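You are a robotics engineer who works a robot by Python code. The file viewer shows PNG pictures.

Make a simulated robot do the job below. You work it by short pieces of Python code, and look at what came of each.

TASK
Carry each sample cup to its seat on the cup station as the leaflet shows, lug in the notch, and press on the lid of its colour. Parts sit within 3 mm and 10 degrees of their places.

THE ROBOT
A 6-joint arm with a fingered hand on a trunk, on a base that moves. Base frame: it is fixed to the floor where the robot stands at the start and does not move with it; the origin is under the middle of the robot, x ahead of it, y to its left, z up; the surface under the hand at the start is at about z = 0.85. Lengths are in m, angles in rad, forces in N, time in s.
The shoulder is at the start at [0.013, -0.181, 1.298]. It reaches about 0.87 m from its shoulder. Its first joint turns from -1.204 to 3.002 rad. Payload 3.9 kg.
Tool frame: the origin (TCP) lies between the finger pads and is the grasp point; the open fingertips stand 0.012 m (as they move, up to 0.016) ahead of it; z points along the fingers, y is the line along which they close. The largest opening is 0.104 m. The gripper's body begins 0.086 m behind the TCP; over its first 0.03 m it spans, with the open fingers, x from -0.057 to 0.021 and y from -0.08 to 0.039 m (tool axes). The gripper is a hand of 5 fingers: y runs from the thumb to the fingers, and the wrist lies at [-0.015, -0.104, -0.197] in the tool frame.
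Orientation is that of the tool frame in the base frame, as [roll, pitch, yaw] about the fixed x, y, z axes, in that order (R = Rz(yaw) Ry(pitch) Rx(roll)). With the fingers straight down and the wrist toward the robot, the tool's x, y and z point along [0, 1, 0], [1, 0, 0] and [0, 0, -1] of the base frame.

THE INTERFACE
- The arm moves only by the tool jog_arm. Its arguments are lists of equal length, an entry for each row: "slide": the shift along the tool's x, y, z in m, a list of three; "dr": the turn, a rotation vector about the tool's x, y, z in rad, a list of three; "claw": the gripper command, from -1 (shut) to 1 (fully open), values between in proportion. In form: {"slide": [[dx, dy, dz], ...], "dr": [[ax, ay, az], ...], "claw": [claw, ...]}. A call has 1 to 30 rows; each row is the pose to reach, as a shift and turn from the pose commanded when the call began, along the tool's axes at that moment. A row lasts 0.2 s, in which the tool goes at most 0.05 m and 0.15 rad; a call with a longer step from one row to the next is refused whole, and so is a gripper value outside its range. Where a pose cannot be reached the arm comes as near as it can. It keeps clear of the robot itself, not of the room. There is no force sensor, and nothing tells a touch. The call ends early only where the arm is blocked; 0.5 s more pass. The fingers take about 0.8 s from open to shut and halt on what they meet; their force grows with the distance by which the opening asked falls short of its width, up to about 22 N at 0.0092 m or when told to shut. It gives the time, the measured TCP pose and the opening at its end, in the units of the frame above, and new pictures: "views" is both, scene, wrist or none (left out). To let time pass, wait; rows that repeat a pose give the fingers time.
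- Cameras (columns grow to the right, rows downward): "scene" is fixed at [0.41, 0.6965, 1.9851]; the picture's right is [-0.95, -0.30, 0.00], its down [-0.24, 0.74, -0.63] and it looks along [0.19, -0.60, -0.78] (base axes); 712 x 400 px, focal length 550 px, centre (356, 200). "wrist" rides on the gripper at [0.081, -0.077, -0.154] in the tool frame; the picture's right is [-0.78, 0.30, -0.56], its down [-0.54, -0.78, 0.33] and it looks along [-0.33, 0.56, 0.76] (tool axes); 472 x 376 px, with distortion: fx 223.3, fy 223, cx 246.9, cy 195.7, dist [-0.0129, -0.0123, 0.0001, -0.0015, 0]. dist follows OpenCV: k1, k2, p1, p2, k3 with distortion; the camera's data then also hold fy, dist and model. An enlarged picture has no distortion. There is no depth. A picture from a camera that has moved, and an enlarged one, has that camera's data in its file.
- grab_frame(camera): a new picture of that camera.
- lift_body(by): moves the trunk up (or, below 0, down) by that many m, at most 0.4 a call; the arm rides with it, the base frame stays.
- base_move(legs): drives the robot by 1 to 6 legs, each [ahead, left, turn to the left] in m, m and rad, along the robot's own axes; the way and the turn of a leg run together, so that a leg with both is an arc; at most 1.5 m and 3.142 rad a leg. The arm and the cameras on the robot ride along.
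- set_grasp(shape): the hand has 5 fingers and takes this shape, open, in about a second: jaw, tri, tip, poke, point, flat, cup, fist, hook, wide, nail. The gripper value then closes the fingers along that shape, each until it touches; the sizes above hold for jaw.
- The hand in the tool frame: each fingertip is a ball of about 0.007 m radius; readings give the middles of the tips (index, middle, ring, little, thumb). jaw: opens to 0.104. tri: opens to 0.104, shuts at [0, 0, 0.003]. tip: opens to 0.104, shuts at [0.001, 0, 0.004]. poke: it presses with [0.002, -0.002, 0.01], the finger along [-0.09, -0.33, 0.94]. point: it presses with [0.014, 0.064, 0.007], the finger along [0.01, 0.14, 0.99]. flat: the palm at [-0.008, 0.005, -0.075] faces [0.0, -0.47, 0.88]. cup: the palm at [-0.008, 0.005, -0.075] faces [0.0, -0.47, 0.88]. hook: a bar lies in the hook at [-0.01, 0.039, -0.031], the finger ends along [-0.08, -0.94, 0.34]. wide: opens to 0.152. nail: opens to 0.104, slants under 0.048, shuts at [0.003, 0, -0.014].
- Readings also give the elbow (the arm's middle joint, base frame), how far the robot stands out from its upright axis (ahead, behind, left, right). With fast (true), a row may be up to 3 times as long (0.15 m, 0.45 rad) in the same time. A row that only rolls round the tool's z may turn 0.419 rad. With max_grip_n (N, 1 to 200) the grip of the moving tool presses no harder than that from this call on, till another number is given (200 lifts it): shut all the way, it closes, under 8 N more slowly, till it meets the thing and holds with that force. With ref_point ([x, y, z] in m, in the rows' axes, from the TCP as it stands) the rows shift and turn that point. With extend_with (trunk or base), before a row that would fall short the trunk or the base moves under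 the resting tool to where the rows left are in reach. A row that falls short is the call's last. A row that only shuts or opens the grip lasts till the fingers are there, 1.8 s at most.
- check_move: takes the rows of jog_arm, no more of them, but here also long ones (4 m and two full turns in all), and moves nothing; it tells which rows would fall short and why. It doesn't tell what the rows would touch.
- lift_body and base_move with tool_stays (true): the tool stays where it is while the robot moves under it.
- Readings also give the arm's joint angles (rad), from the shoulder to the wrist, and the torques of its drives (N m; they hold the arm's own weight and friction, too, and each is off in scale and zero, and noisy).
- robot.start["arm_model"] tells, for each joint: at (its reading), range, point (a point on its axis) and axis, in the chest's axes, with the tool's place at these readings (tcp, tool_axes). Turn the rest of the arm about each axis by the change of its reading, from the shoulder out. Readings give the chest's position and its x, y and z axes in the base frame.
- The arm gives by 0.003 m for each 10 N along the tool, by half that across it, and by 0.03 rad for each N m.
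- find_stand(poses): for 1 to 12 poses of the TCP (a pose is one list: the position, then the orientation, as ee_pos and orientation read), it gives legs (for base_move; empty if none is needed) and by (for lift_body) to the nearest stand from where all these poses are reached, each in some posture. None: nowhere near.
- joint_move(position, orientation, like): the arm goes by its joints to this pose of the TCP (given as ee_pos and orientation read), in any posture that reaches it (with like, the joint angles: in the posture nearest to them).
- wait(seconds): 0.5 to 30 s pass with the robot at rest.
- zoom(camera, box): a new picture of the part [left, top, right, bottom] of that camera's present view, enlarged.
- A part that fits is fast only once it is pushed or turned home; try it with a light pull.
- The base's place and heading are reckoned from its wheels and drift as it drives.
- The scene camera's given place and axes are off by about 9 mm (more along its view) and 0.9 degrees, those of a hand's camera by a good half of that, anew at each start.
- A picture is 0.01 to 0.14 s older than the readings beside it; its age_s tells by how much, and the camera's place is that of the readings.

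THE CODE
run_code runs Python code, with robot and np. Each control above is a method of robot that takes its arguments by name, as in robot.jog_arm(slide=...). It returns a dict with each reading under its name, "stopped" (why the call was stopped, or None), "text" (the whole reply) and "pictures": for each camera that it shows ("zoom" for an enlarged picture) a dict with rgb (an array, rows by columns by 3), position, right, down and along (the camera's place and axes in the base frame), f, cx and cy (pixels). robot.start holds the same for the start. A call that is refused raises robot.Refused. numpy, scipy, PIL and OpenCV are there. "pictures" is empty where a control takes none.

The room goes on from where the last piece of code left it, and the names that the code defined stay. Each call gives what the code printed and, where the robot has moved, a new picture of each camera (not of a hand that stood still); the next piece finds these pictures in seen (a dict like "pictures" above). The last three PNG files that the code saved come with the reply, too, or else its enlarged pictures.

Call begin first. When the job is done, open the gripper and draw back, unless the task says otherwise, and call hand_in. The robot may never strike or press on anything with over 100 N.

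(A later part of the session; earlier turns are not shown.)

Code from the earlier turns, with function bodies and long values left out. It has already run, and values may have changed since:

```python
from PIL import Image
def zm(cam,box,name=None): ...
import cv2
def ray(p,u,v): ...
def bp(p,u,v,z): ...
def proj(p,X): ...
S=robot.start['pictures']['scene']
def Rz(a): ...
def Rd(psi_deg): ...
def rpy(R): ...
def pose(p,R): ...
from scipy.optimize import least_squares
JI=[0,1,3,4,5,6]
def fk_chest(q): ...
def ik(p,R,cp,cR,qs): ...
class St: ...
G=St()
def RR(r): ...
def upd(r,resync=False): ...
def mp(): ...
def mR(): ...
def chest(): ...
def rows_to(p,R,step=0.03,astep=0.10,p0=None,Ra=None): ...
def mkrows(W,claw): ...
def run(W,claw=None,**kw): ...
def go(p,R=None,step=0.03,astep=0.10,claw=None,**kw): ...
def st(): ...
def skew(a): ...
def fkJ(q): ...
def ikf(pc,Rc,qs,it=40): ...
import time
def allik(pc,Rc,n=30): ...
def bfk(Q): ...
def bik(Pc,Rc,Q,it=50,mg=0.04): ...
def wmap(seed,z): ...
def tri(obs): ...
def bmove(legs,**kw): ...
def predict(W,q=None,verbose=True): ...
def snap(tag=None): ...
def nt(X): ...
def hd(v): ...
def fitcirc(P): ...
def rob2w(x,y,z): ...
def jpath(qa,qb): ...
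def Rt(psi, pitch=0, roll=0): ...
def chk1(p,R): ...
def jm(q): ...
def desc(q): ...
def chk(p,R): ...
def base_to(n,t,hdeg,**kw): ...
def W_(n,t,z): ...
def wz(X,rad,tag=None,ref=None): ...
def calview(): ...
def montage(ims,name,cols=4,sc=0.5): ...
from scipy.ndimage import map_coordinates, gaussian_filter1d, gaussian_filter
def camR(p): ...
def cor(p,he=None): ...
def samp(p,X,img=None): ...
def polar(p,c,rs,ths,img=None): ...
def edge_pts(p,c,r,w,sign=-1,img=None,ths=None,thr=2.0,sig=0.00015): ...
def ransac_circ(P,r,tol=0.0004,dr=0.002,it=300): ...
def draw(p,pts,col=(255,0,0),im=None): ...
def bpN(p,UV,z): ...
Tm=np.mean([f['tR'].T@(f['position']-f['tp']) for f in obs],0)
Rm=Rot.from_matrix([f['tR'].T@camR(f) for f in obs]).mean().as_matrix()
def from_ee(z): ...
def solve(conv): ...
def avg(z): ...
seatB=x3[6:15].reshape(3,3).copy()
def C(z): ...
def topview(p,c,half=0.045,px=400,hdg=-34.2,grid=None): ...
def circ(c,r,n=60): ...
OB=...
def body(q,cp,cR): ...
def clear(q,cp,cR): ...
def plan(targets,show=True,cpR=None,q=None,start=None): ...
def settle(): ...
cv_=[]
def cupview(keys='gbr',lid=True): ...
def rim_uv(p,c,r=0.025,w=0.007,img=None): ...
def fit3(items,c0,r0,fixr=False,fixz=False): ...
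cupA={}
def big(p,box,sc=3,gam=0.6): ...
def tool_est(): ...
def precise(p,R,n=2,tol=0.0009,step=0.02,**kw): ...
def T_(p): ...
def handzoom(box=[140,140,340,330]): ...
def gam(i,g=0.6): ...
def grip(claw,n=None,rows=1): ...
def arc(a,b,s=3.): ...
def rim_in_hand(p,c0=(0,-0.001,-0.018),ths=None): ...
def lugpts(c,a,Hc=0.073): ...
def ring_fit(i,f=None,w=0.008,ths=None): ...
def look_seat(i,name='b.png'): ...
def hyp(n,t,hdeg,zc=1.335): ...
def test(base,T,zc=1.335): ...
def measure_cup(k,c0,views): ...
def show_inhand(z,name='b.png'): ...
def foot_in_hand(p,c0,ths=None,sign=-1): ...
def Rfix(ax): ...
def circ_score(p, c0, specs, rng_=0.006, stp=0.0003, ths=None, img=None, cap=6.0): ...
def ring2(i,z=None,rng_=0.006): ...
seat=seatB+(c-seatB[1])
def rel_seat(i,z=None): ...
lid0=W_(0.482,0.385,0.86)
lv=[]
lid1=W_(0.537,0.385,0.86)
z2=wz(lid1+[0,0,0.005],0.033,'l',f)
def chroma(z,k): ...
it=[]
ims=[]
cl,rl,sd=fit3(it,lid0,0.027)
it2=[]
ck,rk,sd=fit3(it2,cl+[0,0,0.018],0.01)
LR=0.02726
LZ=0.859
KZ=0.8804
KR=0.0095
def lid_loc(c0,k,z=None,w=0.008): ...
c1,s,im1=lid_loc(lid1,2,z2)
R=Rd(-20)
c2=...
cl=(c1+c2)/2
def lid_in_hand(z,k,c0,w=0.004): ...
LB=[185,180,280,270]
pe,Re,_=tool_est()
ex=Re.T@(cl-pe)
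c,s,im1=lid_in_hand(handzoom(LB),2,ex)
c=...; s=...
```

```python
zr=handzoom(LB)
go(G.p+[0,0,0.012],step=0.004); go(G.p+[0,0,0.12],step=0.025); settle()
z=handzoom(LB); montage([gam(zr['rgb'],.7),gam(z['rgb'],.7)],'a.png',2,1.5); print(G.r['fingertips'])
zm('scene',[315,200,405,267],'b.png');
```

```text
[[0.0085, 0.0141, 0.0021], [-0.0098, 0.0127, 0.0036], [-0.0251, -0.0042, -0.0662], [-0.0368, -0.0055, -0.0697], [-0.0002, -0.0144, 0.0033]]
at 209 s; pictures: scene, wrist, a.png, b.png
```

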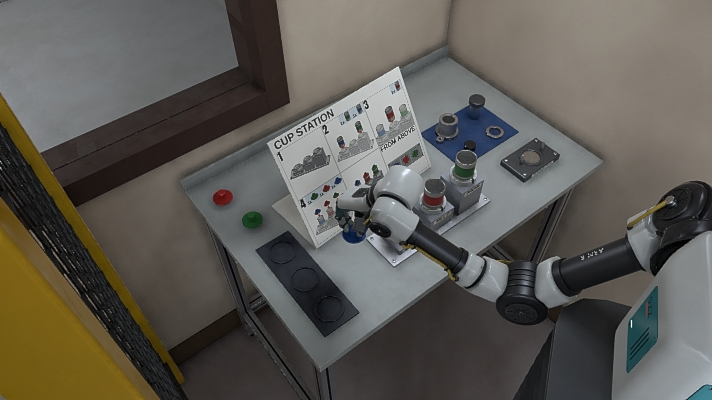

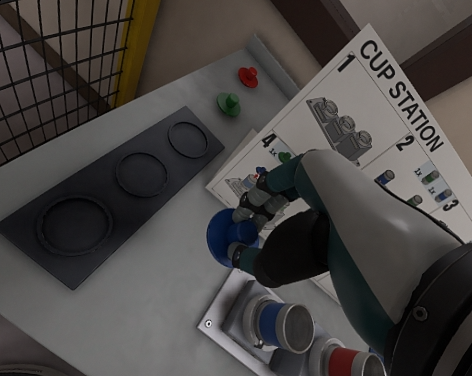

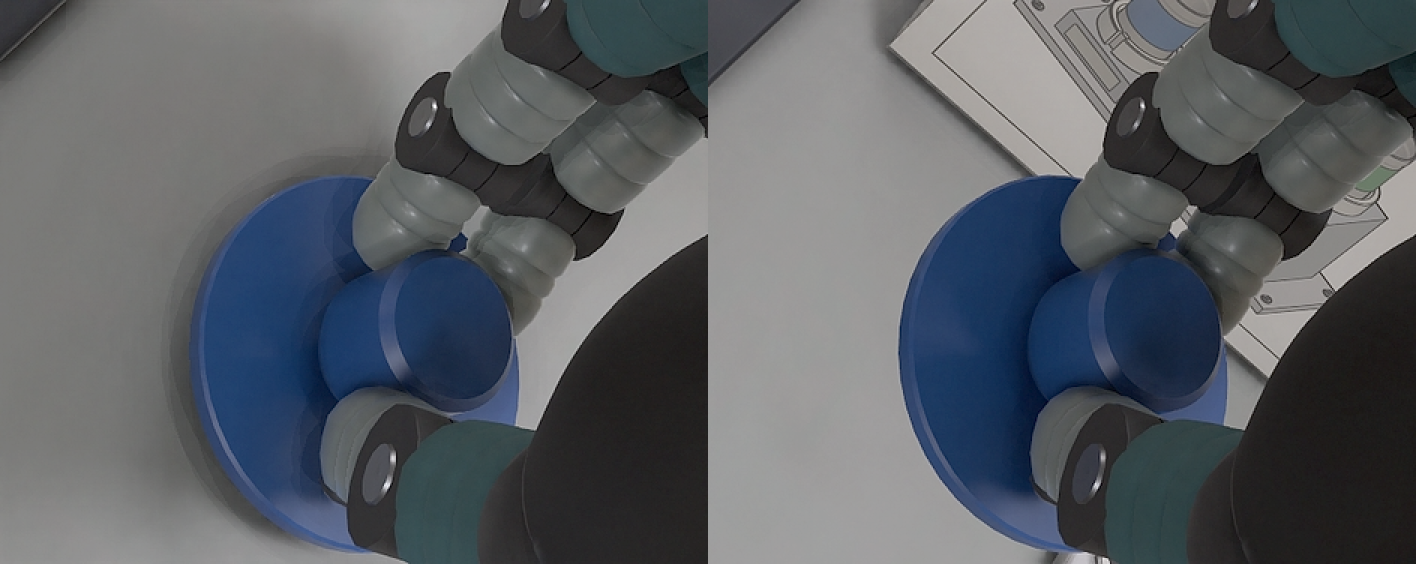

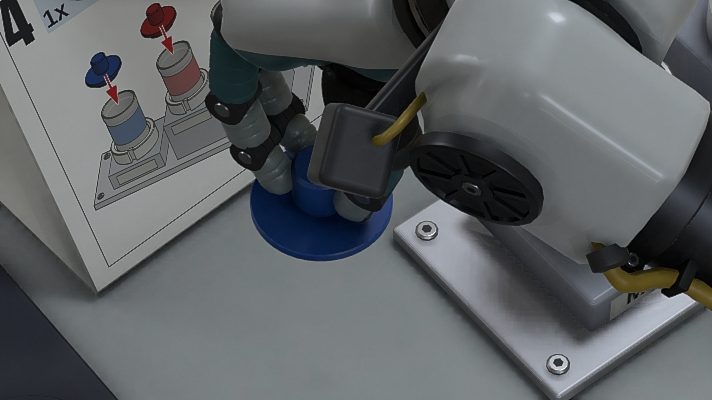

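```python
def knob_in_hand(z,k,c0,w=0.003):
    p=T_(z); c,s=circ_score(p,np.array(c0)-[0,0,KZ-LZ],[(KR,0,0)],w,0.0002,cap=4.); c=c+[0,0,KZ-LZ]
    im=draw(p,circ(c-[0,0,KZ-LZ],KR,24),(255,255,0),draw(p,circ(c-[0,0,0.0012],0.027),im=gam(z['rgb'],.7))); im=draw(p,circ(c+[0,0,0.0015],0.027),(0,255,0),im)
    return c,s,im
lin,s,im=knob_in_hand(z,2,[0,0.0018,0.0173]); print(lin,s); Image.fromarray(cv2.resize(im,None,fx=2,fy=2,interpolation=cv2.INTER_CUBIC)).save('a.png')
def rim_meas(i,views,h=0.054):
    c0=seat[i]+[0,0,h]; it=[];ims=[]
    for T in views:
        if T is not None: go(*T,step=0.025)
        f=snap(); z=wz(c0,0.034,'rim',f); p=C(z)
        c,s=circ_score(p,c0,[(0.026,0,0),(0.0236,0,0)],0.006,0.0004)
        P=edge_pts(p,c,0.026,0.0007,0); o=ransac_circ(P,0.026,0.00025,0.001); uv=proj(p,P[o[3]]); it.append((p,uv)); ims.append(draw(p,circ(c,0.0236),(255,255,0),draw(p,P[o[3]],im=gam(z['rgb'],.8))))
    c,r,sd=fit3(it,c0,0.026); print('rim',nt(c),(c-seat[i])*1000,r,sd,[np.round((fitcirc(bpN(p,uv,c[2]))[0]-c[:2])*1000,1) for p,uv in it])
    return c,ims
V=[(seat[0]+[0,0,0.15],Rd(-20)),(seat[0]+W_(0.05,-0.02,0.16),Rd(10)),(seat[0]+W_(0.0,-0.03,0.16),Rd(-50))]
if plan(V):
    rimb,ims=rim_meas(0,V); montage(ims,'b.png',3,1)
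```

```text
[-0.0005  0.0031  0.0173] 0.7987022445947944
ikerr 0.0000 jointmargin 0.18 sv 0.071 q [ 0.42  0.28  0.    1.87 -0.21 -1.83  0.71] [(0.101, 'o1', 'knuck'), (0.109, 'o0', 'knuck'), (0.11, 'o2', 'knuck')]
rim [0.5388 0.2407 0.9513] [ 0.7562  0.9782 53.7561] 0.026014400820866323 0.4162516967172977 [array([ 0.6, -0.7]), array([-0.6,  0.2]), array([0.1, 0. ])]
at 215 s; pictures: scene, wrist, a.png, b.png
```

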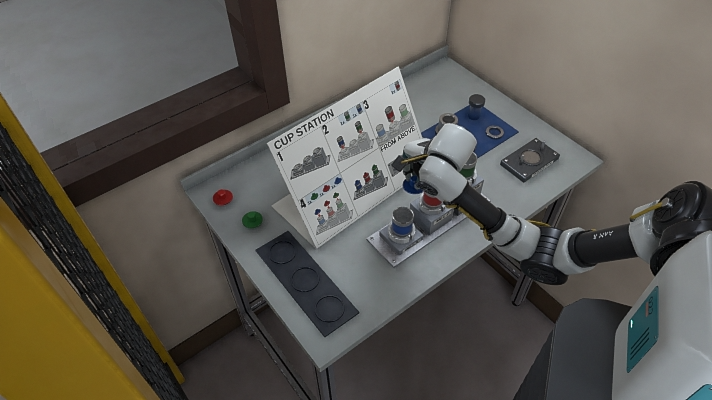

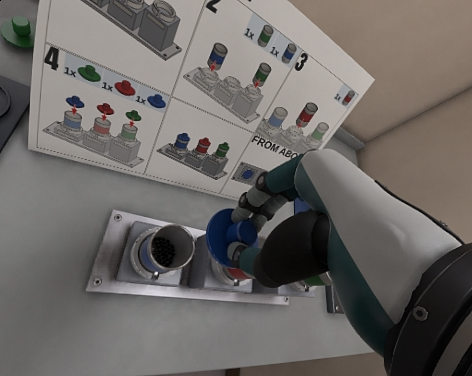

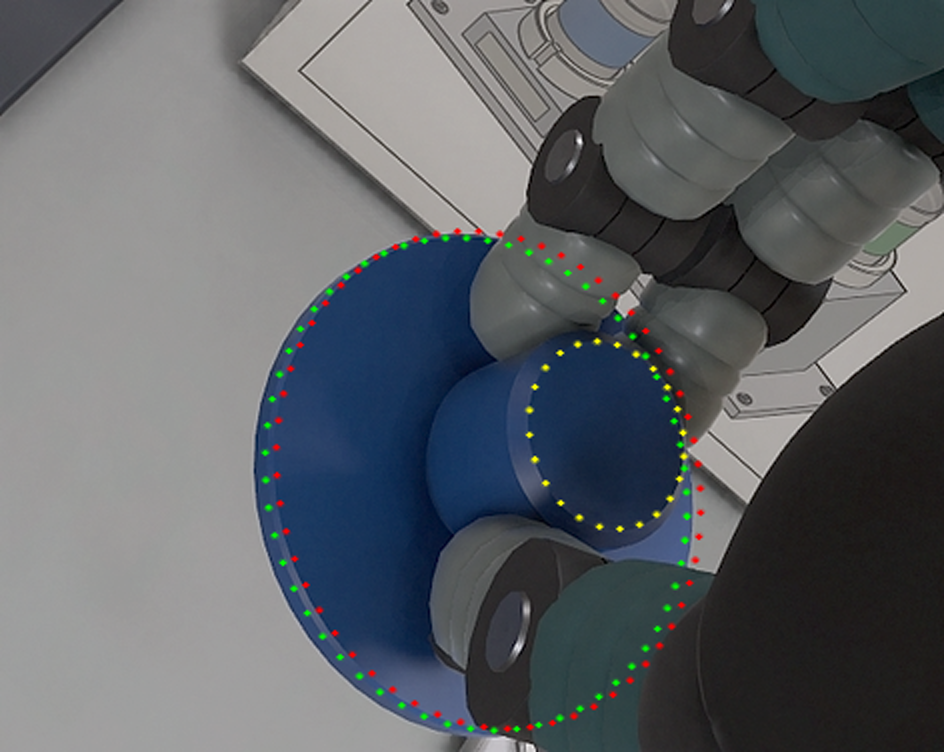

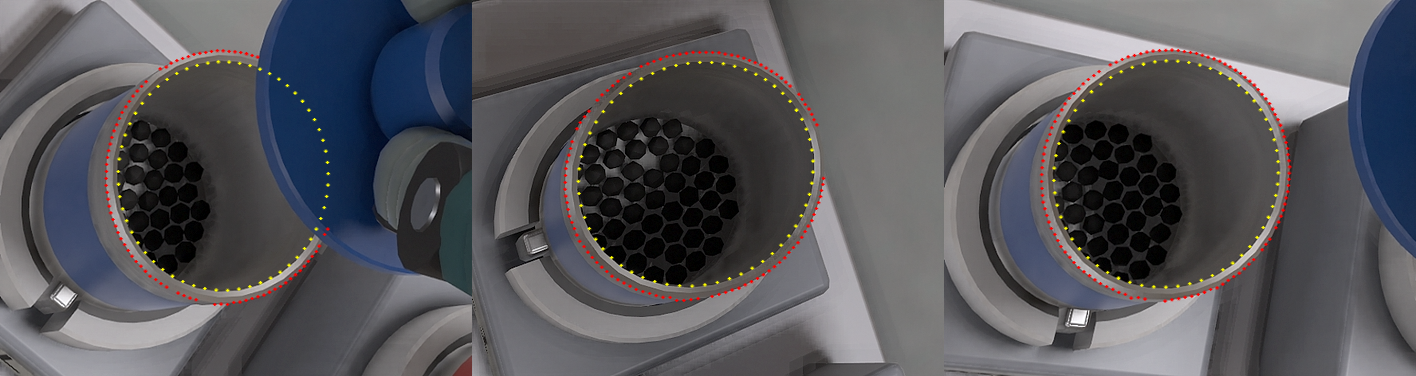

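```python
def lid_sil(z,k,c0,w=0.003):
    p=T_(z); img=gaussian_filter(chroma(z,k),0.8); a0=hd(p['position']); best=None; c0=np.array(c0,float)
    near=np.radians(a0+np.arange(-75,76,3.)); far=np.radians(a0+np.r_[np.arange(90,125,3.),np.arange(165,215,3.)])
    for R_,s_ in ((w,0.0003),(0.00045,0.00006)):
        gx=np.arange(-R_,R_+1e-9,s_); D=np.array([[x,y,0] for x in gx for y in gx])+c0; sc=np.zeros(len(D))
        for ths,dz in ((near,0.0013),(far,-0.0013)):
            e=np.c_[np.cos(ths),np.sin(ths),0*ths]
            a=samp(p,D[:,None]+e*(0.027+0.0003)+[0,0,dz],img); b=samp(p,D[:,None]+e*(0.027-0.0003)+[0,0,dz],img)
            sc+=np.nan_to_num(np.clip(b-a,0,40)).sum(1)
        c0=D[np.argmax(sc)]
    return c0
def rel_rim(rim,k,show=True):
    global lin
    z=handzoom([180,180,280,275]); p=C(z); pt=T_(z); lin=lid_sil(z,k,lin)
    c,s=circ_score(p,rim,[(0.026,0,0),(0.0236,0,0)],0.002,ths=np.radians(np.arange(-55,56,2.)+hd(p['position']-rim)))
    a=avg(z); Re=camR(a)@Rm.T; pe=a['position']-Re@Tm
    e=pe+Re@lin-c; print('lid - rim mm',e*1000,'rim shift',(c-rim)*1000,round(s,2),'lin',lin*1000,G.r['joint torques'])
    im=draw(p,circ(c,0.026),im=gam(z['rgb'],.7)); im=draw(pt,circ(lin+[0,0,.0013],0.027),(0,255,0),im)
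    if show: Image.fromarray(cv2.resize(im,None,fx=2,fy=2,interpolation=cv2.INTER_CUBIC)).save('b.png')
    return e
lin=lid_sil(handzoom(LB),2,[0.0002,0.002,0.0173]); print(lin)
R=Rd(0); G.off=np.zeros(3)
if plan([(rimb+[0,0,0.05]-R@lin,R),(rimb-R@lin,R)]):
    go(rimb+[0,0,0.05]-R@lin,R,step=0.02,astep=0.08)
    precise(rimb+[0,0,0.015]-R@lin,R,step=0.01,n=2)
    e=rel_rim(rimb,2); zm('scene',[360,180,450,247],'a.png')
```

```text
[0.0009 0.0017 0.0173]
ikerr 0.0000 jointmargin 0.22 sv 0.071 q [ 0.21  0.47  0.    1.83  0.44 -1.37  0.12] [(0.04, 'o1', 'knuck'), (0.049, 'o0', 'knuck'), (0.102, 'o2', 'wrist')]
err mm [ 0.3335 -0.0477  1.1016] deg [-0.0115  0.1308 -0.1005] off [-0.5578 -0.8432  1.5247]
lid - rim mm [-0.3438  0.6859 16.0975] rim shift [ 0.67 -0.35  0.  ] 1.75 lin [ 1.28  1.7  17.3 ] [11.28, 6.34, 0.87, 6.6, -0.81, 0.42, 0.07]
at 220 s; pictures: scene, wrist, b.png, a.png
```

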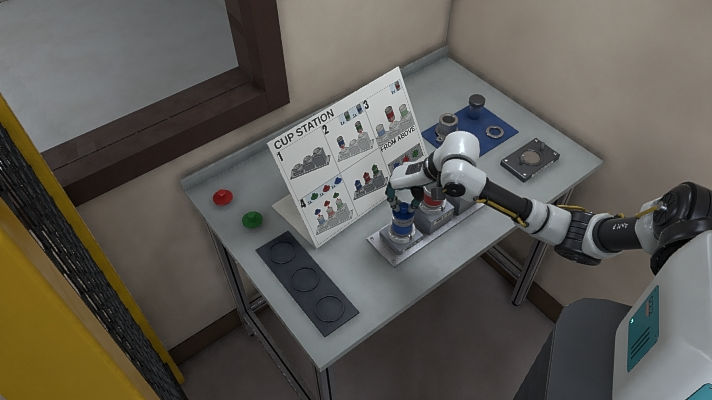

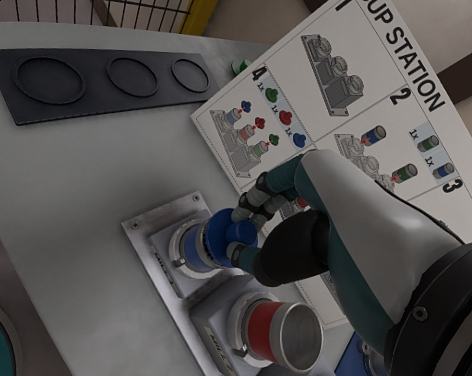

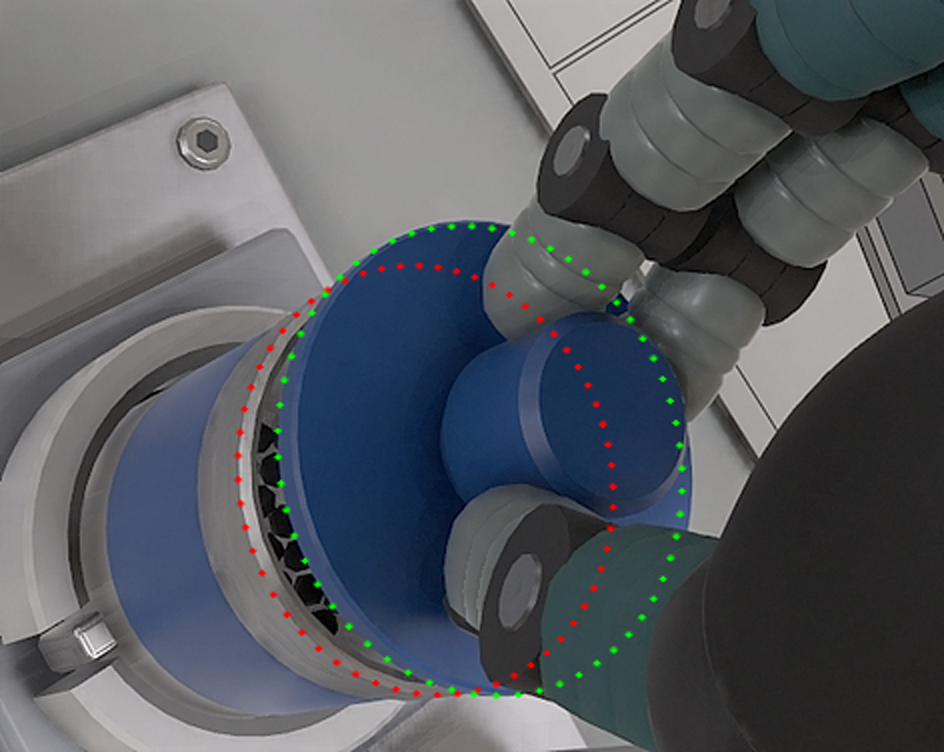

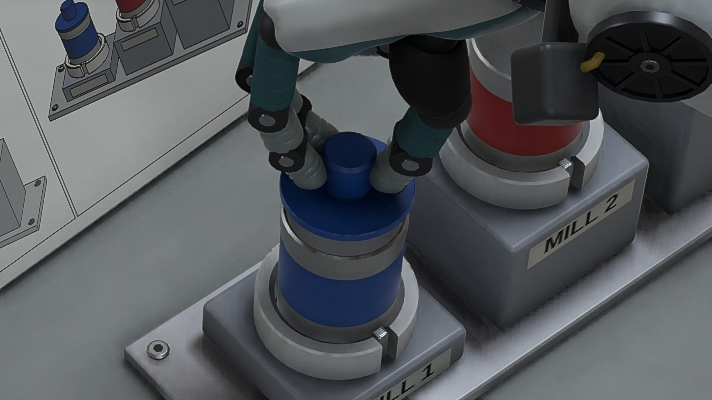

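```python
go(G.p+[0.0003,-0.0005,-0.007],step=0.003); e=rel_rim(rimb,2); za=zm('scene',[375,195,435,240])
go(G.p+[0,0,-0.004],step=0.002); settle(); pe,Re,_=tool_est(); print((pe+Re@lin-rimb)*1000,G.r['joint torques']); zb=zm('scene',[375,195,435,240]); zw=handzoom([180,180,280,275])
montage([gam(za['rgb'],.7),gam(zb['rgb'],.7)],'a.png',2,1); Image.fromarray(cv2.resize(gam(zw['rgb'],.7),None,fx=2,fy=2)).save('c.png')
```

```text
lid - rim mm [-0.1669  0.1624  9.0888] rim shift [-0.05  0.01  0.  ] 1.56 lin [ 1.25  1.67 17.3 ] [10.25, 6.15, 0.48, 5.95, -0.96, 0.71, -0.03]
[ 0.3509 -0.6038  4.8865] [11.28, 6.75, 0.42, 6.3, -0.91, 0.58, 0.06]
at 223 s; pictures: scene, wrist, b.png, a.png, c.png
```

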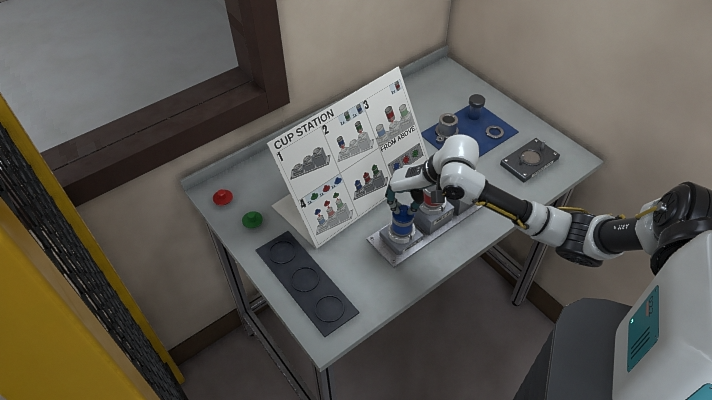

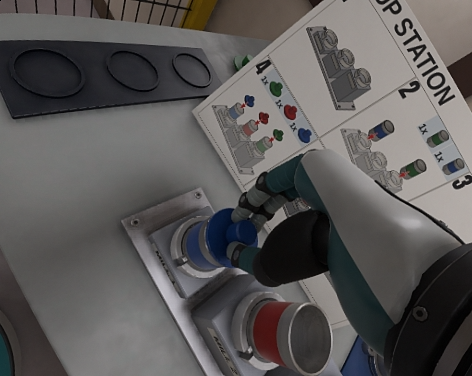

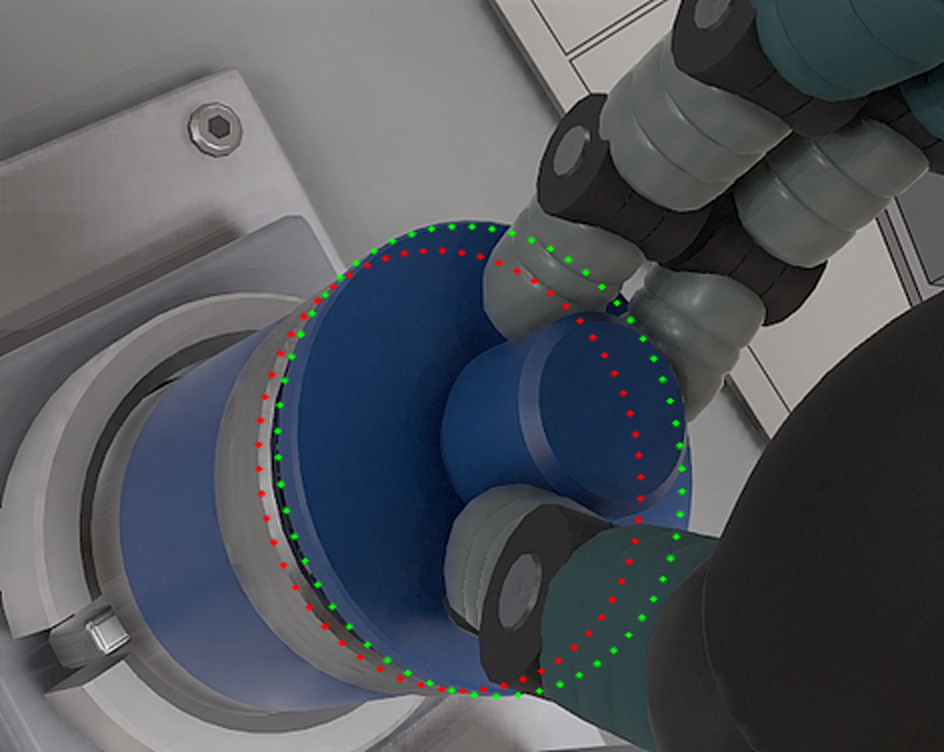

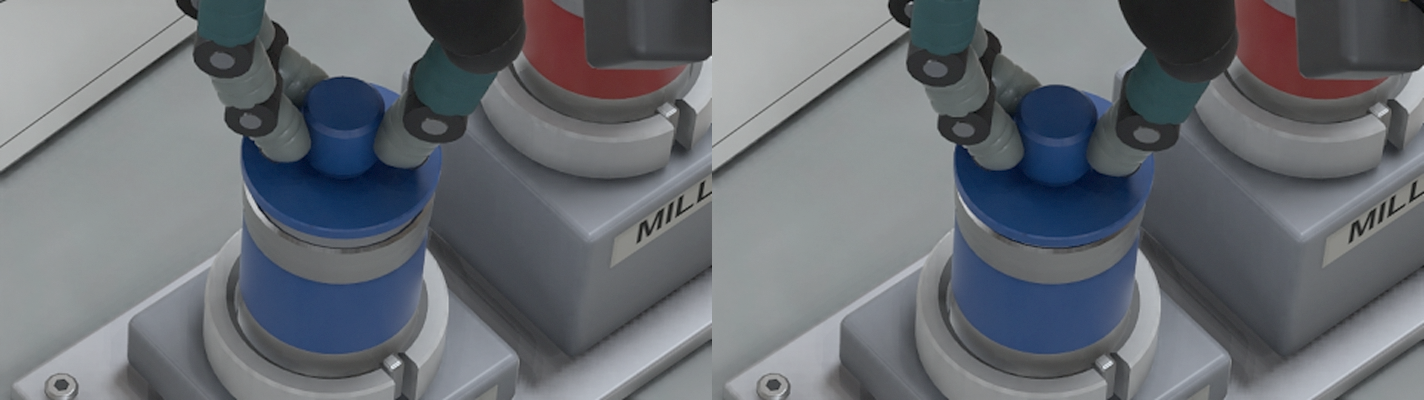

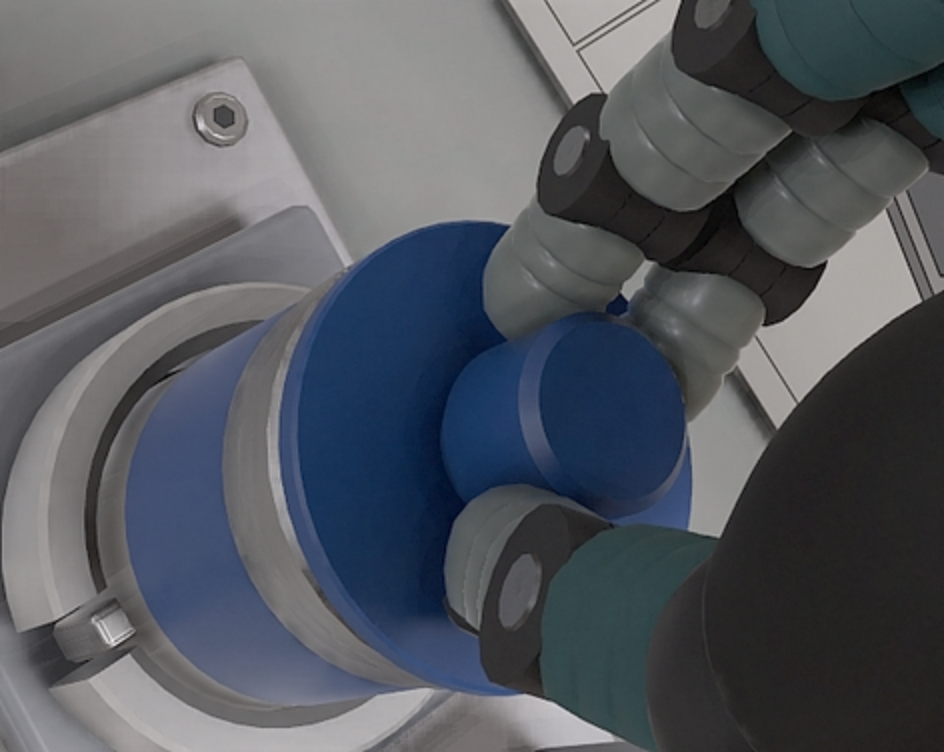

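```python
def force_est(t0):
    cp,cR=chest(); J=fkJ(np.array(G.r['joint angles']))[2]; dt=(np.array(G.r['joint torques'])-t0)[JI]
    jz=(cR@J[:3])[2]; return -float(jz[[0,1,2]]@dt[[0,1,2]]/(jz[[0,1,2]]@jz[[0,1,2]]))
t0=np.array(G.r['joint torques']); ims=[]
for k in range(5):
    go(G.p+[0,0,-0.002],step=0.001); pe,Re,_=tool_est()
    print(k,'lid-rim',(pe+Re@lin-rimb)*1000,'cmd z',round(G.p[2],4),'F~',round(force_est(t0),1),G.r['joint torques'],G.r['fingertips'][0],G.r['fingertips'][4])
    ims.append(gam(zm('scene',[375,195,435,240])['rgb'][:,180:520],.7))
montage(ims,'a.png',5,0.85); zw=handzoom([180,180,280,275]); Image.fromarray(cv2.resize(gam(zw['rgb'],.7),None,fx=2,fy=2)).save('c.png')
```

```text
0 lid-rim [-0.8368  1.115   3.2357] cmd z 0.9721 F~ 1.5 [10.91, 5.67, 0.56, 5.72, -0.93, 0.61, 0.03] [0.0088, 0.0144, 0.0048] [0.0016, -0.0147, 0.0031]
1 lid-rim [1.4277 0.922  3.3055] cmd z 0.9701 F~ 4.0 [9.3, 5.22, 0.77, 5.39, -0.62, 0.31, 0.05] [0.0088, 0.0144, 0.0048] [0.0016, -0.0147, 0.0031]
2 lid-rim [1.0291 1.1291 2.5494] cmd z 0.9681 F~ 7.2 [7.76, 5.56, 0.59, 3.82, -1.02, 0.11, -0.11] [0.0078, 0.0142, 0.0023] [-0.0003, -0.0153, 0.0037]
3 lid-rim [1.1444 0.6602 1.9256] cmd z 0.9661 F~ 7.7 [8.03, 5.54, 0.72, 2.91, -0.86, -0.07, -0.07] [0.0078, 0.0142, 0.0023] [-0.0003, -0.0153, 0.0037]
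4 lid-rim [1.101  0.686  1.3273] cmd z 0.9641 F~ 11.1 [6.36, 5.08, 1.1, 1.61, -0.85, -0.13, -0.11] [0.0081, 0.0133, 0.0024] [-0.0003, -0.0153, 0.0037]
at 226 s; pictures: scene, wrist, a.png, c.png
```

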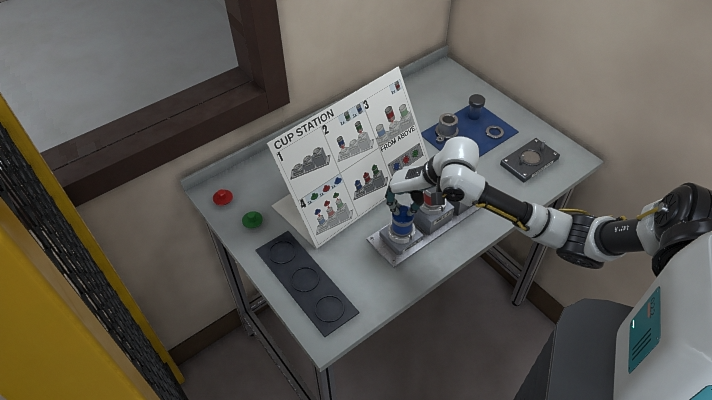

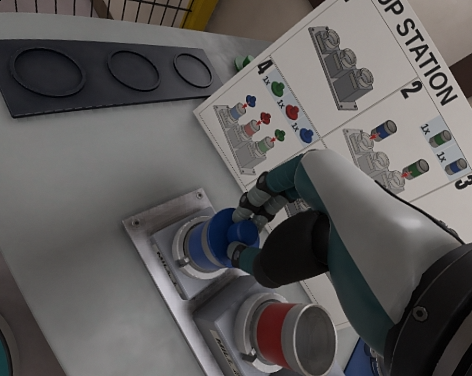

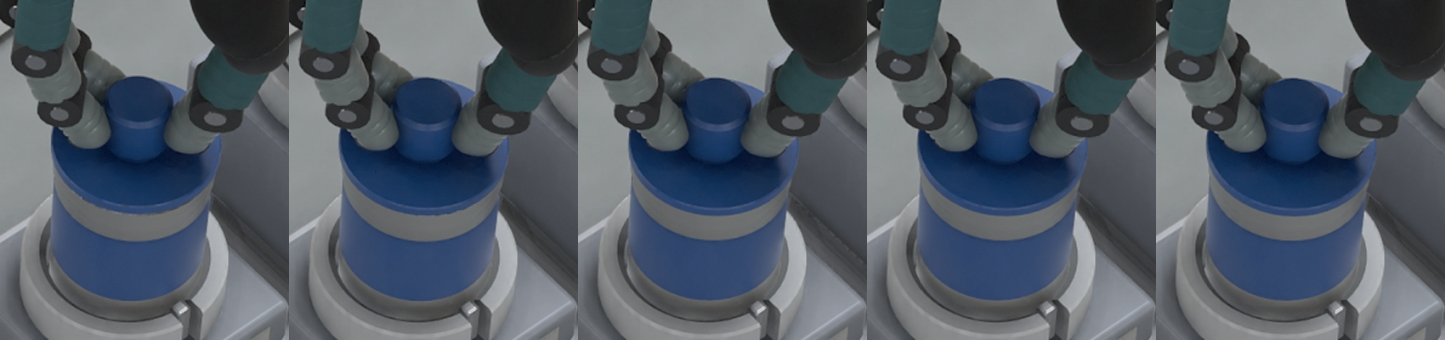

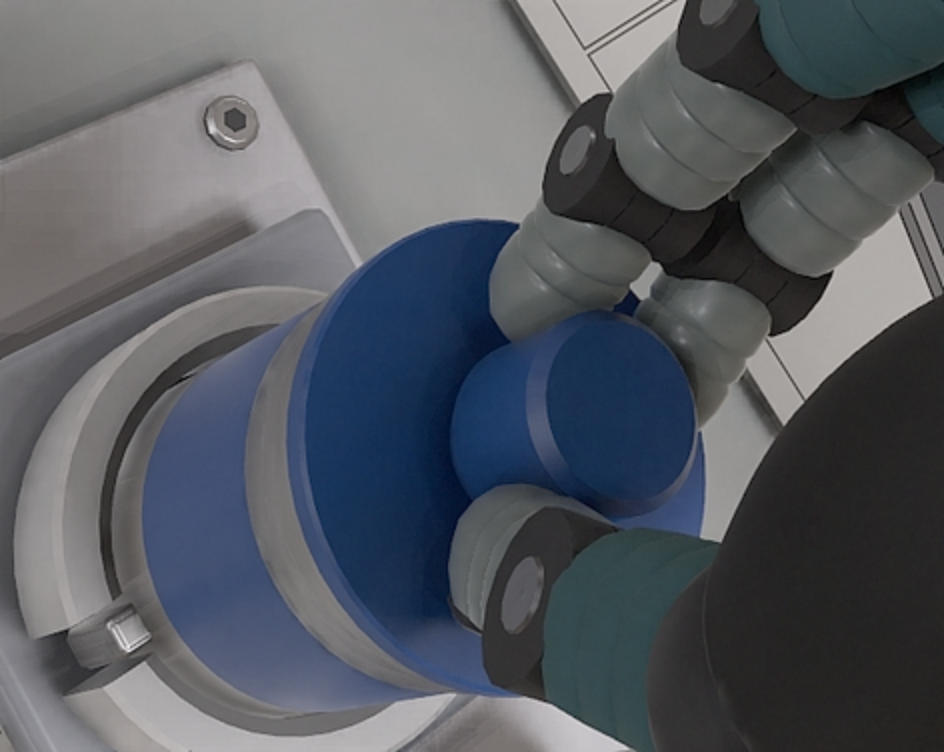

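```python
ims=[gam(zm('scene',[375,195,435,240])['rgb'][:,180:520],.7)]
for k in range(2):
    go(G.p+[0,0,-0.0025],step=0.00125); pe,Re,_=tool_est()
    print(k,'lid-rim',(pe+Re@lin-rimb)*1000,'cmd z',round(G.p[2],4),'F~',round(force_est(t0),1),G.r['joint torques']); st()
    ims.append(gam(zm('scene',[375,195,435,240])['rgb'][:,180:520],.7))
go(G.p+[0,0,0.011],step=0.003); pe,Re,_=tool_est(); print((pe+Re@lin-rimb)*1000,round(force_est(t0),1)); ims.append(gam(zm('scene',[375,195,435,240])['rgb'][:,180:520],.7))
go(G.p+[0,0,0.005],step=0.0015); pe,Re,_=tool_est(); print((pe+Re@lin-rimb)*1000,round(force_est(t0),1)); ims.append(gam(zm('scene',[375,195,435,240])['rgb'][:,180:520],.7))
montage(ims,'a.png',5,0.85); zw=handzoom([180,180,280,275]); Image.fromarray(cv2.resize(gam(zw['rgb'],.7),None,fx=2,fy=2)).save('c.png')
```

```text
0 lid-rim [0.1655 1.2245 0.6439] cmd z 0.9616 F~ 13.8 [4.6, 3.87, 0.38, 1.6, -0.27, -0.63, -0.08]
t 227.1 p [ 0.5797 -0.1038  0.9687] err mm [0.6468 2.2407 7.1103] rot err deg [-0.2867 -0.5495 -0.0443] w 0.0149 q [0.216, 0.459, 0.0, 1.843, 0.419, -1.379, 0.117] chest [0.0537, 0.2491, 1.3352] base [0.0846, 0.2497, -0.001]
short by 0.011640328157049436 time_s: 227.7
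ee_pos: [0.5809, -0.1031, 0.9702]
orientation: [3.13, 0.005, 1.57]
width: 0.0152
shape: tri
fingertips: [[0.0081, 0.0133, 0.0024], [-0.0096, 0.0121, 0.0042], [-0.0251, -0.0042, -0.0662], [-0.0368, -0.0055, -0.0697], [-0.0003, -0.0153, 0.0037]]
joint angles: [0.215, 0.459, 0.0, 1.84, 0.419, -1.372, 0.115]
joint torques: [4.34, 3.9, 0.77, 0.19, -0.36, -0.82, -0.16]
elbow: [0.1866, -0.0776, 1.0506]
joints allow a turn about the tool's z of: [2.094, -1.571]
trunk travel left (down, up): [-0.438, 0.019]
robot x, y, heading: [0.0846, 0.2497, -0.001]
stands out: [0.548, 0.31, 0.293, 0.4
1 lid-rim [1.4858 1.628  1.1875] cmd z 0.9702 F~ 15.3 [4.34, 3.9, 0.77, 0.19, -0.36, -0.82, -0.16]
t 227.7 p [ 0.5809 -0.1031  0.9702] err mm [0. 0. 0.] rot err deg [0. 0. 0.] w 0.0152 q [0.215, 0.459, 0.0, 1.84, 0.419, -1.372, 0.115] chest [0.0533, 0.2495, 1.3352] base [0.0846, 0.2497, -0.001]
short by 0.010253292154230256 time_s: 229.0
ee_pos: [0.5799, -0.1034, 0.971]
orientation: [-3.142, -0.001, 1.568]
width: 0.0135
shape: tri
fingertips: [[0.009, 0.0137, 0.004], [-0.0091, 0.0131, 0.0045], [-0.0251, -0.0042, -0.0662], [-0.0368, -0.0055, -0.0697], [-0.0003, -0.0153, 0.0037]]
joint angles: [0.215, 0.463, 0.0, 1.854, 0.422, -1.395, 0.124]
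joint torques: [9.64, 5.97, 0.7, 5.49, -0.97, 0.06, 0.0]
elbow: [0.1862, -0.0785, 1.0551]
joints allow a turn about the tool's z of: [1.92, -1.571]
trunk travel left (down, up): [-0.438, 0.019]
robot x, y, heading: [0.0847, 0.2496, -0.001]
stands out: [0.548, 0.31, 0.293, 0.416
[0.6739 1.5304 1.9614] 3.1
[ 0.9837 -0.105   5.0418] -1.6
at 230 s; pictures: scene, wrist, a.png, c.png
```

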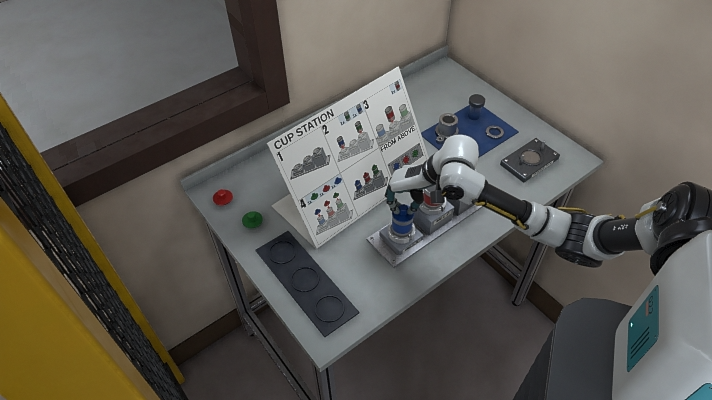

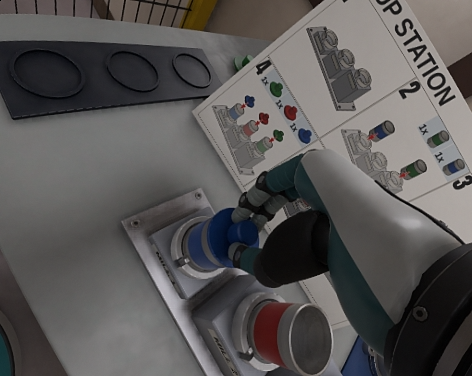

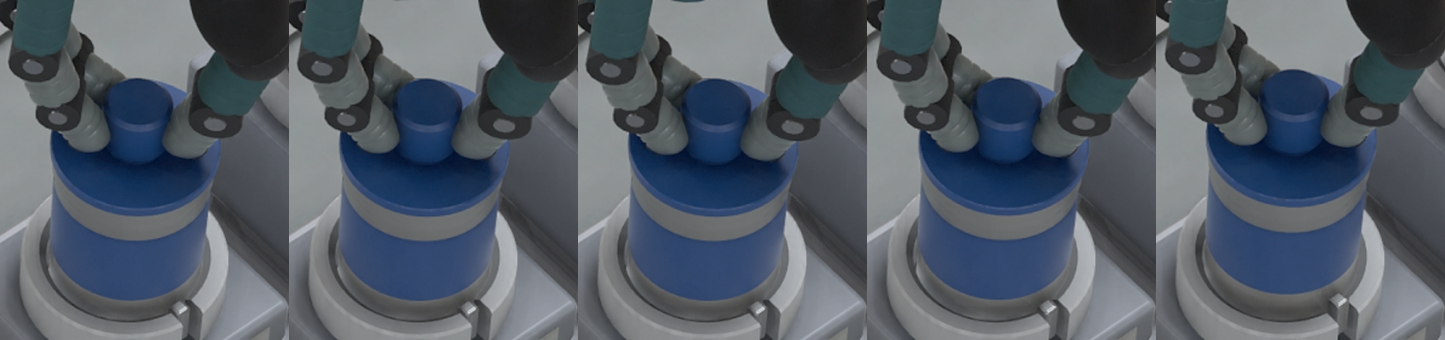

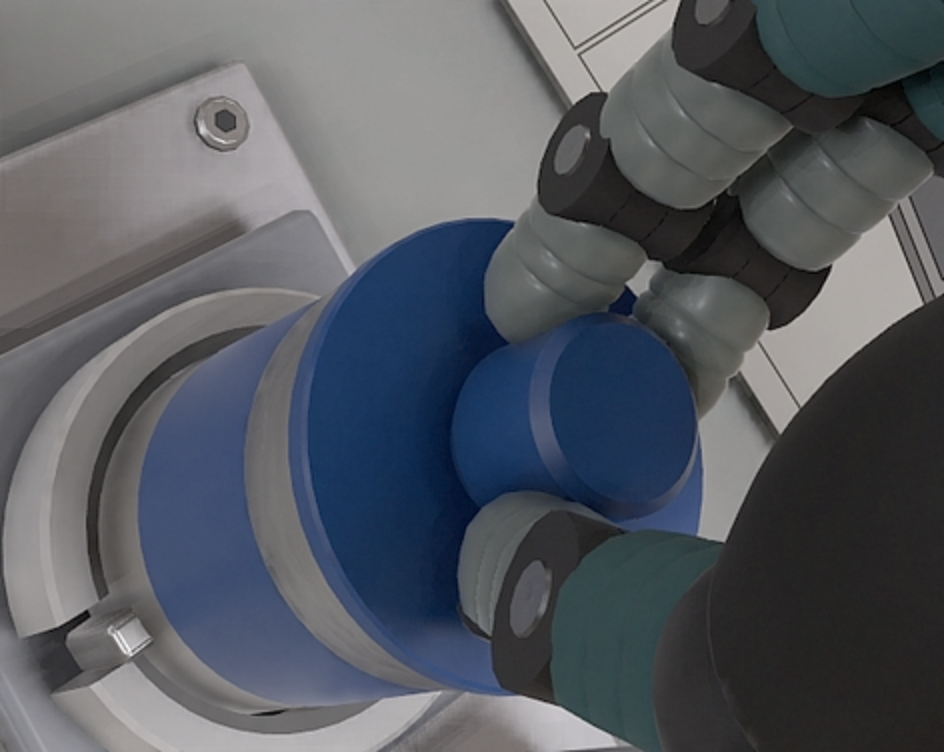

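```python
G.tol=0.008
def run(W,claw=None,**kw):
    if claw is not None: G.claw=claw
    for i in range(0,len(W),30):
        w=W[i:i+30]
        r=robot.jog_arm(**mkrows(w,G.claw),**kw)
        G.p,G.R=np.array(w[-1][0]),w[-1][1]
        upd(r)
        e=np.linalg.norm(mp()-G.p)
        if r.get('stopped') or e>G.tol:
            print('short by',e,r['text'][-400:]); G.p=mp(); G.R=mR(); return False
    return True
go(G.p+[0,0,-0.0075],step=0.002); pe,Re,_=tool_est(); print((pe+Re@lin-rimb)*1000,round(force_est(t0),1))
go(G.p+[0,0,0.002]); grip(-0.5); grip(-0.2)
go(G.p+[0,0,0.03],step=0.01); go(G.p+[0,0,0.10],step=0.025); settle()
OB['seats'][0]=(0.539,0.24,0.975)
zm('scene',[360,180,450,247],'a.png')
cl_r=W_(0.925,0.52,LZ); cl_g=W_(0.815,0.50,LZ)
for j,(f,d) in enumerate(cv_): pass
p3=C(cv_[3][0]); print(nt(bp(p3,282,313,0.86)),nt(bp(p3,328,324,0.86)))
```

```text
[0.6662 0.494  2.0851] 3.8
width 0.0259 [[0.009, 0.0201, 0.0042], [-0.0094, 0.0208, 0.0043], [-0.0247, -0.0051, -0.0578], [-0.0362, -0.0082, -0.0636], [-0.0006, -0.0215, 0.0032]]
width 0.0398 [[0.0087, 0.029, 0.0042], [-0.0088, 0.0272, 0.0041], [-0.0245, -0.0072, -0.0558], [-0.0368, -0.008, -0.0629], [-0.0003, -0.0285, 0.0031]]
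[0.8203 0.5058 0.86  ] [0.9367 0.5333 0.86  ]
at 237 s; pictures: scene, wrist, a.png
```

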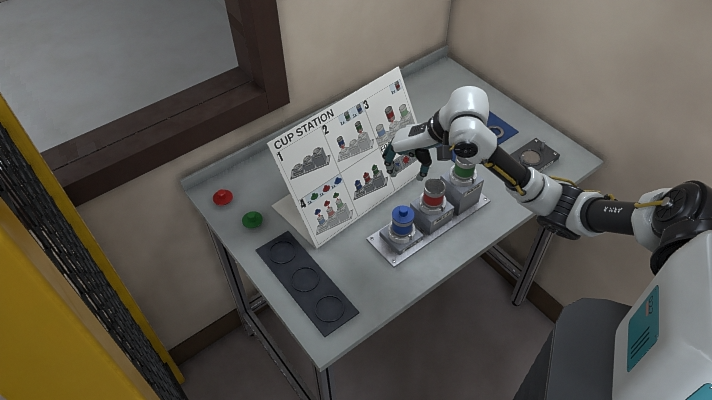

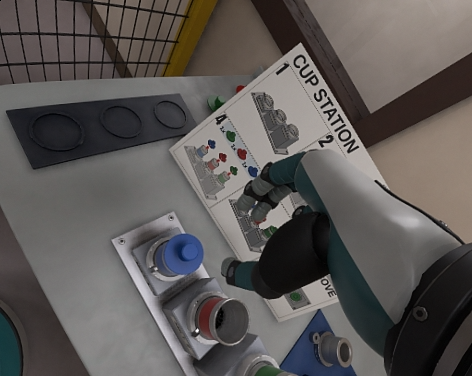

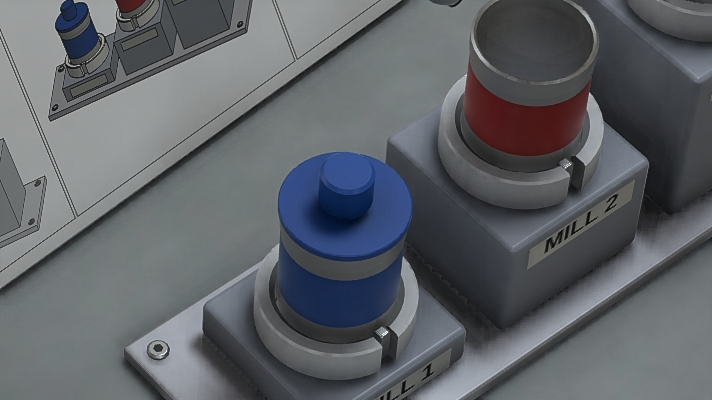

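```python
cl_g=W_(0.820,0.506,LZ); cl_r=W_(0.937,0.533,LZ)
def search(cl,bases,psis,pits,zcs,hds):
    g=[(b,h,zc,ps,pt) for b in bases for h in hds for zc in zcs for ps in psis for pt in pits]
    CP=[hyp(b[0],b[1],h,zc) for b,h,zc,ps,pt in g]
    Pc=np.array([cR.T@(cl+[0,0,0.0175]-cp) for cp,cR in CP]); Rc=np.array([cR.T@Rt(x[3],x[4]) for (cp,cR),x in zip(CP,g)])
    Q,n,sv=bik(Pc,Rc,np.tile([0.7,0.4,0,1.2,0.4,-1.1,0],(len(g),1)),40,0.1)
    out=[]
    for k in np.where((n<5e-4)&(sv>0.045)&(Q[:,5]<-0.5))[0]:
        c=clear(Q[k],*CP[k]); m=min((v[0],kk,v[1]) for kk,v in c.items() if not(kk=='table' and v[1]=='knuck'))
        out.append((m,g[k],round(sv[k],3),np.round(Q[k],2)))
    return out
t=time.time()
for nm,cl_ in (('green',cl_g),('red',cl_r)):
  for b in [(0.06,0.30),(0.10,0.32),(0.14,0.33)]:
    o=search(cl_,[b],[-60,-45,-30,-15,0],[0,15,30],[1.335,1.25,1.17,1.10],[0,10,20,30,40])
    for pt in (0,15,30):
        oo=sorted([x for x in o if x[1][4]==pt],key=lambda x:-x[0][0])
        print(nm,b,pt,len(oo),oo[0] if oo else None)
print(time.time()-t)
```

```text
green (0.06, 0.3) 0 52 ((0.009, 'leaflet', 'knuck'), ((0.06, 0.3), 20, 1.25, -45, 0), np.float64(0.051), array([ 0.88,  0.3 ,  0.  ,  0.66, -0.34, -1.18,  1.01]))
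green (0.06, 0.3) 15 67 ((0.013, 'leaflet', 'knuck'), ((0.06, 0.3), 20, 1.17, -60, 15), np.float64(0.062), array([ 0.9 ,  0.23,  0.  ,  0.75, -0.72, -1.36,  1.28]))
green (0.06, 0.3) 30 57 ((0.022, 'leaflet', 'knuck'), ((0.06, 0.3), 10, 1.1, -60, 30), np.float64(0.053), array([ 1.02,  0.  ,  0.  ,  0.6 , -1.13, -1.27,  1.38]))
green (0.1, 0.32) 0 76 ((0.009, 'leaflet', 'knuck'), ((0.1, 0.32), 0, 1.17, -45, 0), np.float64(0.054), array([ 1.05, -0.08,  0.  ,  0.65, -0.53, -1.28,  0.89]))
green (0.1, 0.32) 15 79 ((0.013, 'leaflet', 'knuck'), ((0.1, 0.32), 0, 1.17, -60, 15), np.float64(0.047), array([ 1.02, -0.15,  0.  ,  0.53, -0.95, -1.26,  1.33]))
green (0.1, 0.32) 30 70 ((0.022, 'leaflet', 'knuck'), ((0.1, 0.32), 0, 1.17, -60, 30), np.float64(0.048), array([ 0.92, -0.18,  0.  ,  0.53, -1.28, -1.19,  1.52]))
green (0.14, 0.33) 0 79 ((0.009, 'leaflet', 'knuck'), ((0.14, 0.33), 0, 1.25, -45, 0), np.float64(0.072), array([ 0.82, -0.11,  0.  ,  0.83, -0.58, -1.24,  0.93]))
green (0.14, 0.33) 15 84 ((0.013, 'leaflet', 'knuck'), ((0.14, 0.33), 0, 1.25, -60, 15), np.float64(0.059), array([ 0.81, -0.18,  0.  ,  0.66, -1.02, -1.22,  1.4 ]))
green (0.14, 0.33) 30 76 ((0.022, 'leaflet', 'knuck'), ((0.14, 0.33), 0, 1.25, -60, 30), np.float64(0.053), array([ 0.75, -0.2 ,  0.  ,  0.59, -1.37, -1.16,  1.65]))
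red (0.06, 0.3) 0 0 None
red (0.06, 0.3) 15 3 ((-0.0, 'leaflet', 'fore'), ((0.06, 0.3), 40, 1.1, -30, 15), np.float64(0.048), array([ 0.75,  0.87,  0.  ,  0.85,  0.01, -1.08,  0.78]))
red (0.06, 0.3) 30 11 ((0.016, 'table', 'elbow'), ((0.06, 0.3), 40, 1.1, -45, 30), np.float64(0.055), array([ 0.72,  0.76,  0.  ,  0.79, -0.51, -1.07,  1.23]))
red (0.1, 0.32) 0 0 None
red (0.1, 0.32) 15 26 ((0.039, 'table', 'elbow'), ((0.1, 0.32), 40, 1.1, -60, 15), np.float64(0.048), array([ 0.85,  0.74,  0.  ,  0.78, -0.38, -1.43,  1.21]))
red (0.1, 0.32) 30 30 ((0.06, 'o0', 'elbow'), ((0.1, 0.32), 40, 1.17, -60, 30), np.float64(0.05), array([ 0.68,  0.65,  0.  ,  0.69, -0.68, -1.25,  1.52]))
red (0.14, 0.33) 0 29 ((0.031, 'leaflet', 'fore'), ((0.14, 0.33), 30, 1.1, -60, 0), np.float64(0.047), array([ 1.06,  0.55,  0.  ,  0.72, -0.31, -1.54,  1.08]))
red (0.14, 0.33) 15 51 ((0.054, 'leaflet', 'fore'), ((0.14, 0.33), 20, 1.1, -60, 15), np.float64(0.046), array([ 1.1 ,  0.27,  0.  ,  0.58, -0.71, -1.34,  1.22]))
red (0.14, 0.33) 30 47 ((0.054, 'o0', 'elbow'), ((0.14, 0.33), 40, 1.25, -60, 30), np.float64(0.057), array([ 0.5 ,  0.59,  0.  ,  0.76, -0.69, -1.26,  1.67]))
6.4504735469818115
at 237 s; pictures: none, as the robot has not moved
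```

```python
pts=[(seatB[0],(402,229.5)),(seatB[1],(433,201)),(seatB[2],(463.3,173)),(cupA['g'],(327.7,292.7)),(cupA['b'],(301.4,263.2)),(cupA['r'],(278.7,235.5)),(W_(0.4864,0.3827,0.859),(368.8,281.2)),(W_(0.645,0.427,0.851),(316.5,247.5)),(W_(0.8315,0.0217,1.115),(399,66)),(W_(0.386,0.5926,0.851),(318,369))]
def rs_(x): 
    p=cor(S,x); return np.r_[np.ravel([proj(p,X)[0]-uv for X,uv in pts])/0.7,x[:3]/0.012,x[3:]/0.015]
s=least_squares(rs_,np.zeros(6)); SE=s.x; print(SE,np.round(s.fun[:-6]*0.7,1)); Sc=cor(S,SE)
print('right leg foot',nt(bp(Sc,521,303,0.0)),'table corners',nt(bp(Sc,603,160,.851)),nt(bp(Sc,181,180,.851)))
s_=robot.grab_frame(camera='scene')['pictures']['scene']; print(G.r['robot x, y, heading'])
z=zm('scene',[490,270,712,400],'a.png'); z2=zm('scene',[290,330,400,400],'b.png')
```

```text
[-0.006  -0.0072 -0.0034  0.0062 -0.0186 -0.0174] [ 0.1 -0.8  0.4 -0.5  0.9 -0.   0.2  0.7 -0.3  0.3 -0.4 -0.6 -0.8  1.1 -1.   1.7  0.   0.1  0.8 -1.9]
right leg foot [ 0.4402 -0.3801  0.    ] table corners [ 0.4085 -0.404   0.851 ] [1.0616 0.5967 0.851 ]
[0.0846, 0.2497, -0.001]
at 237 s; pictures: a.png, b.png
```

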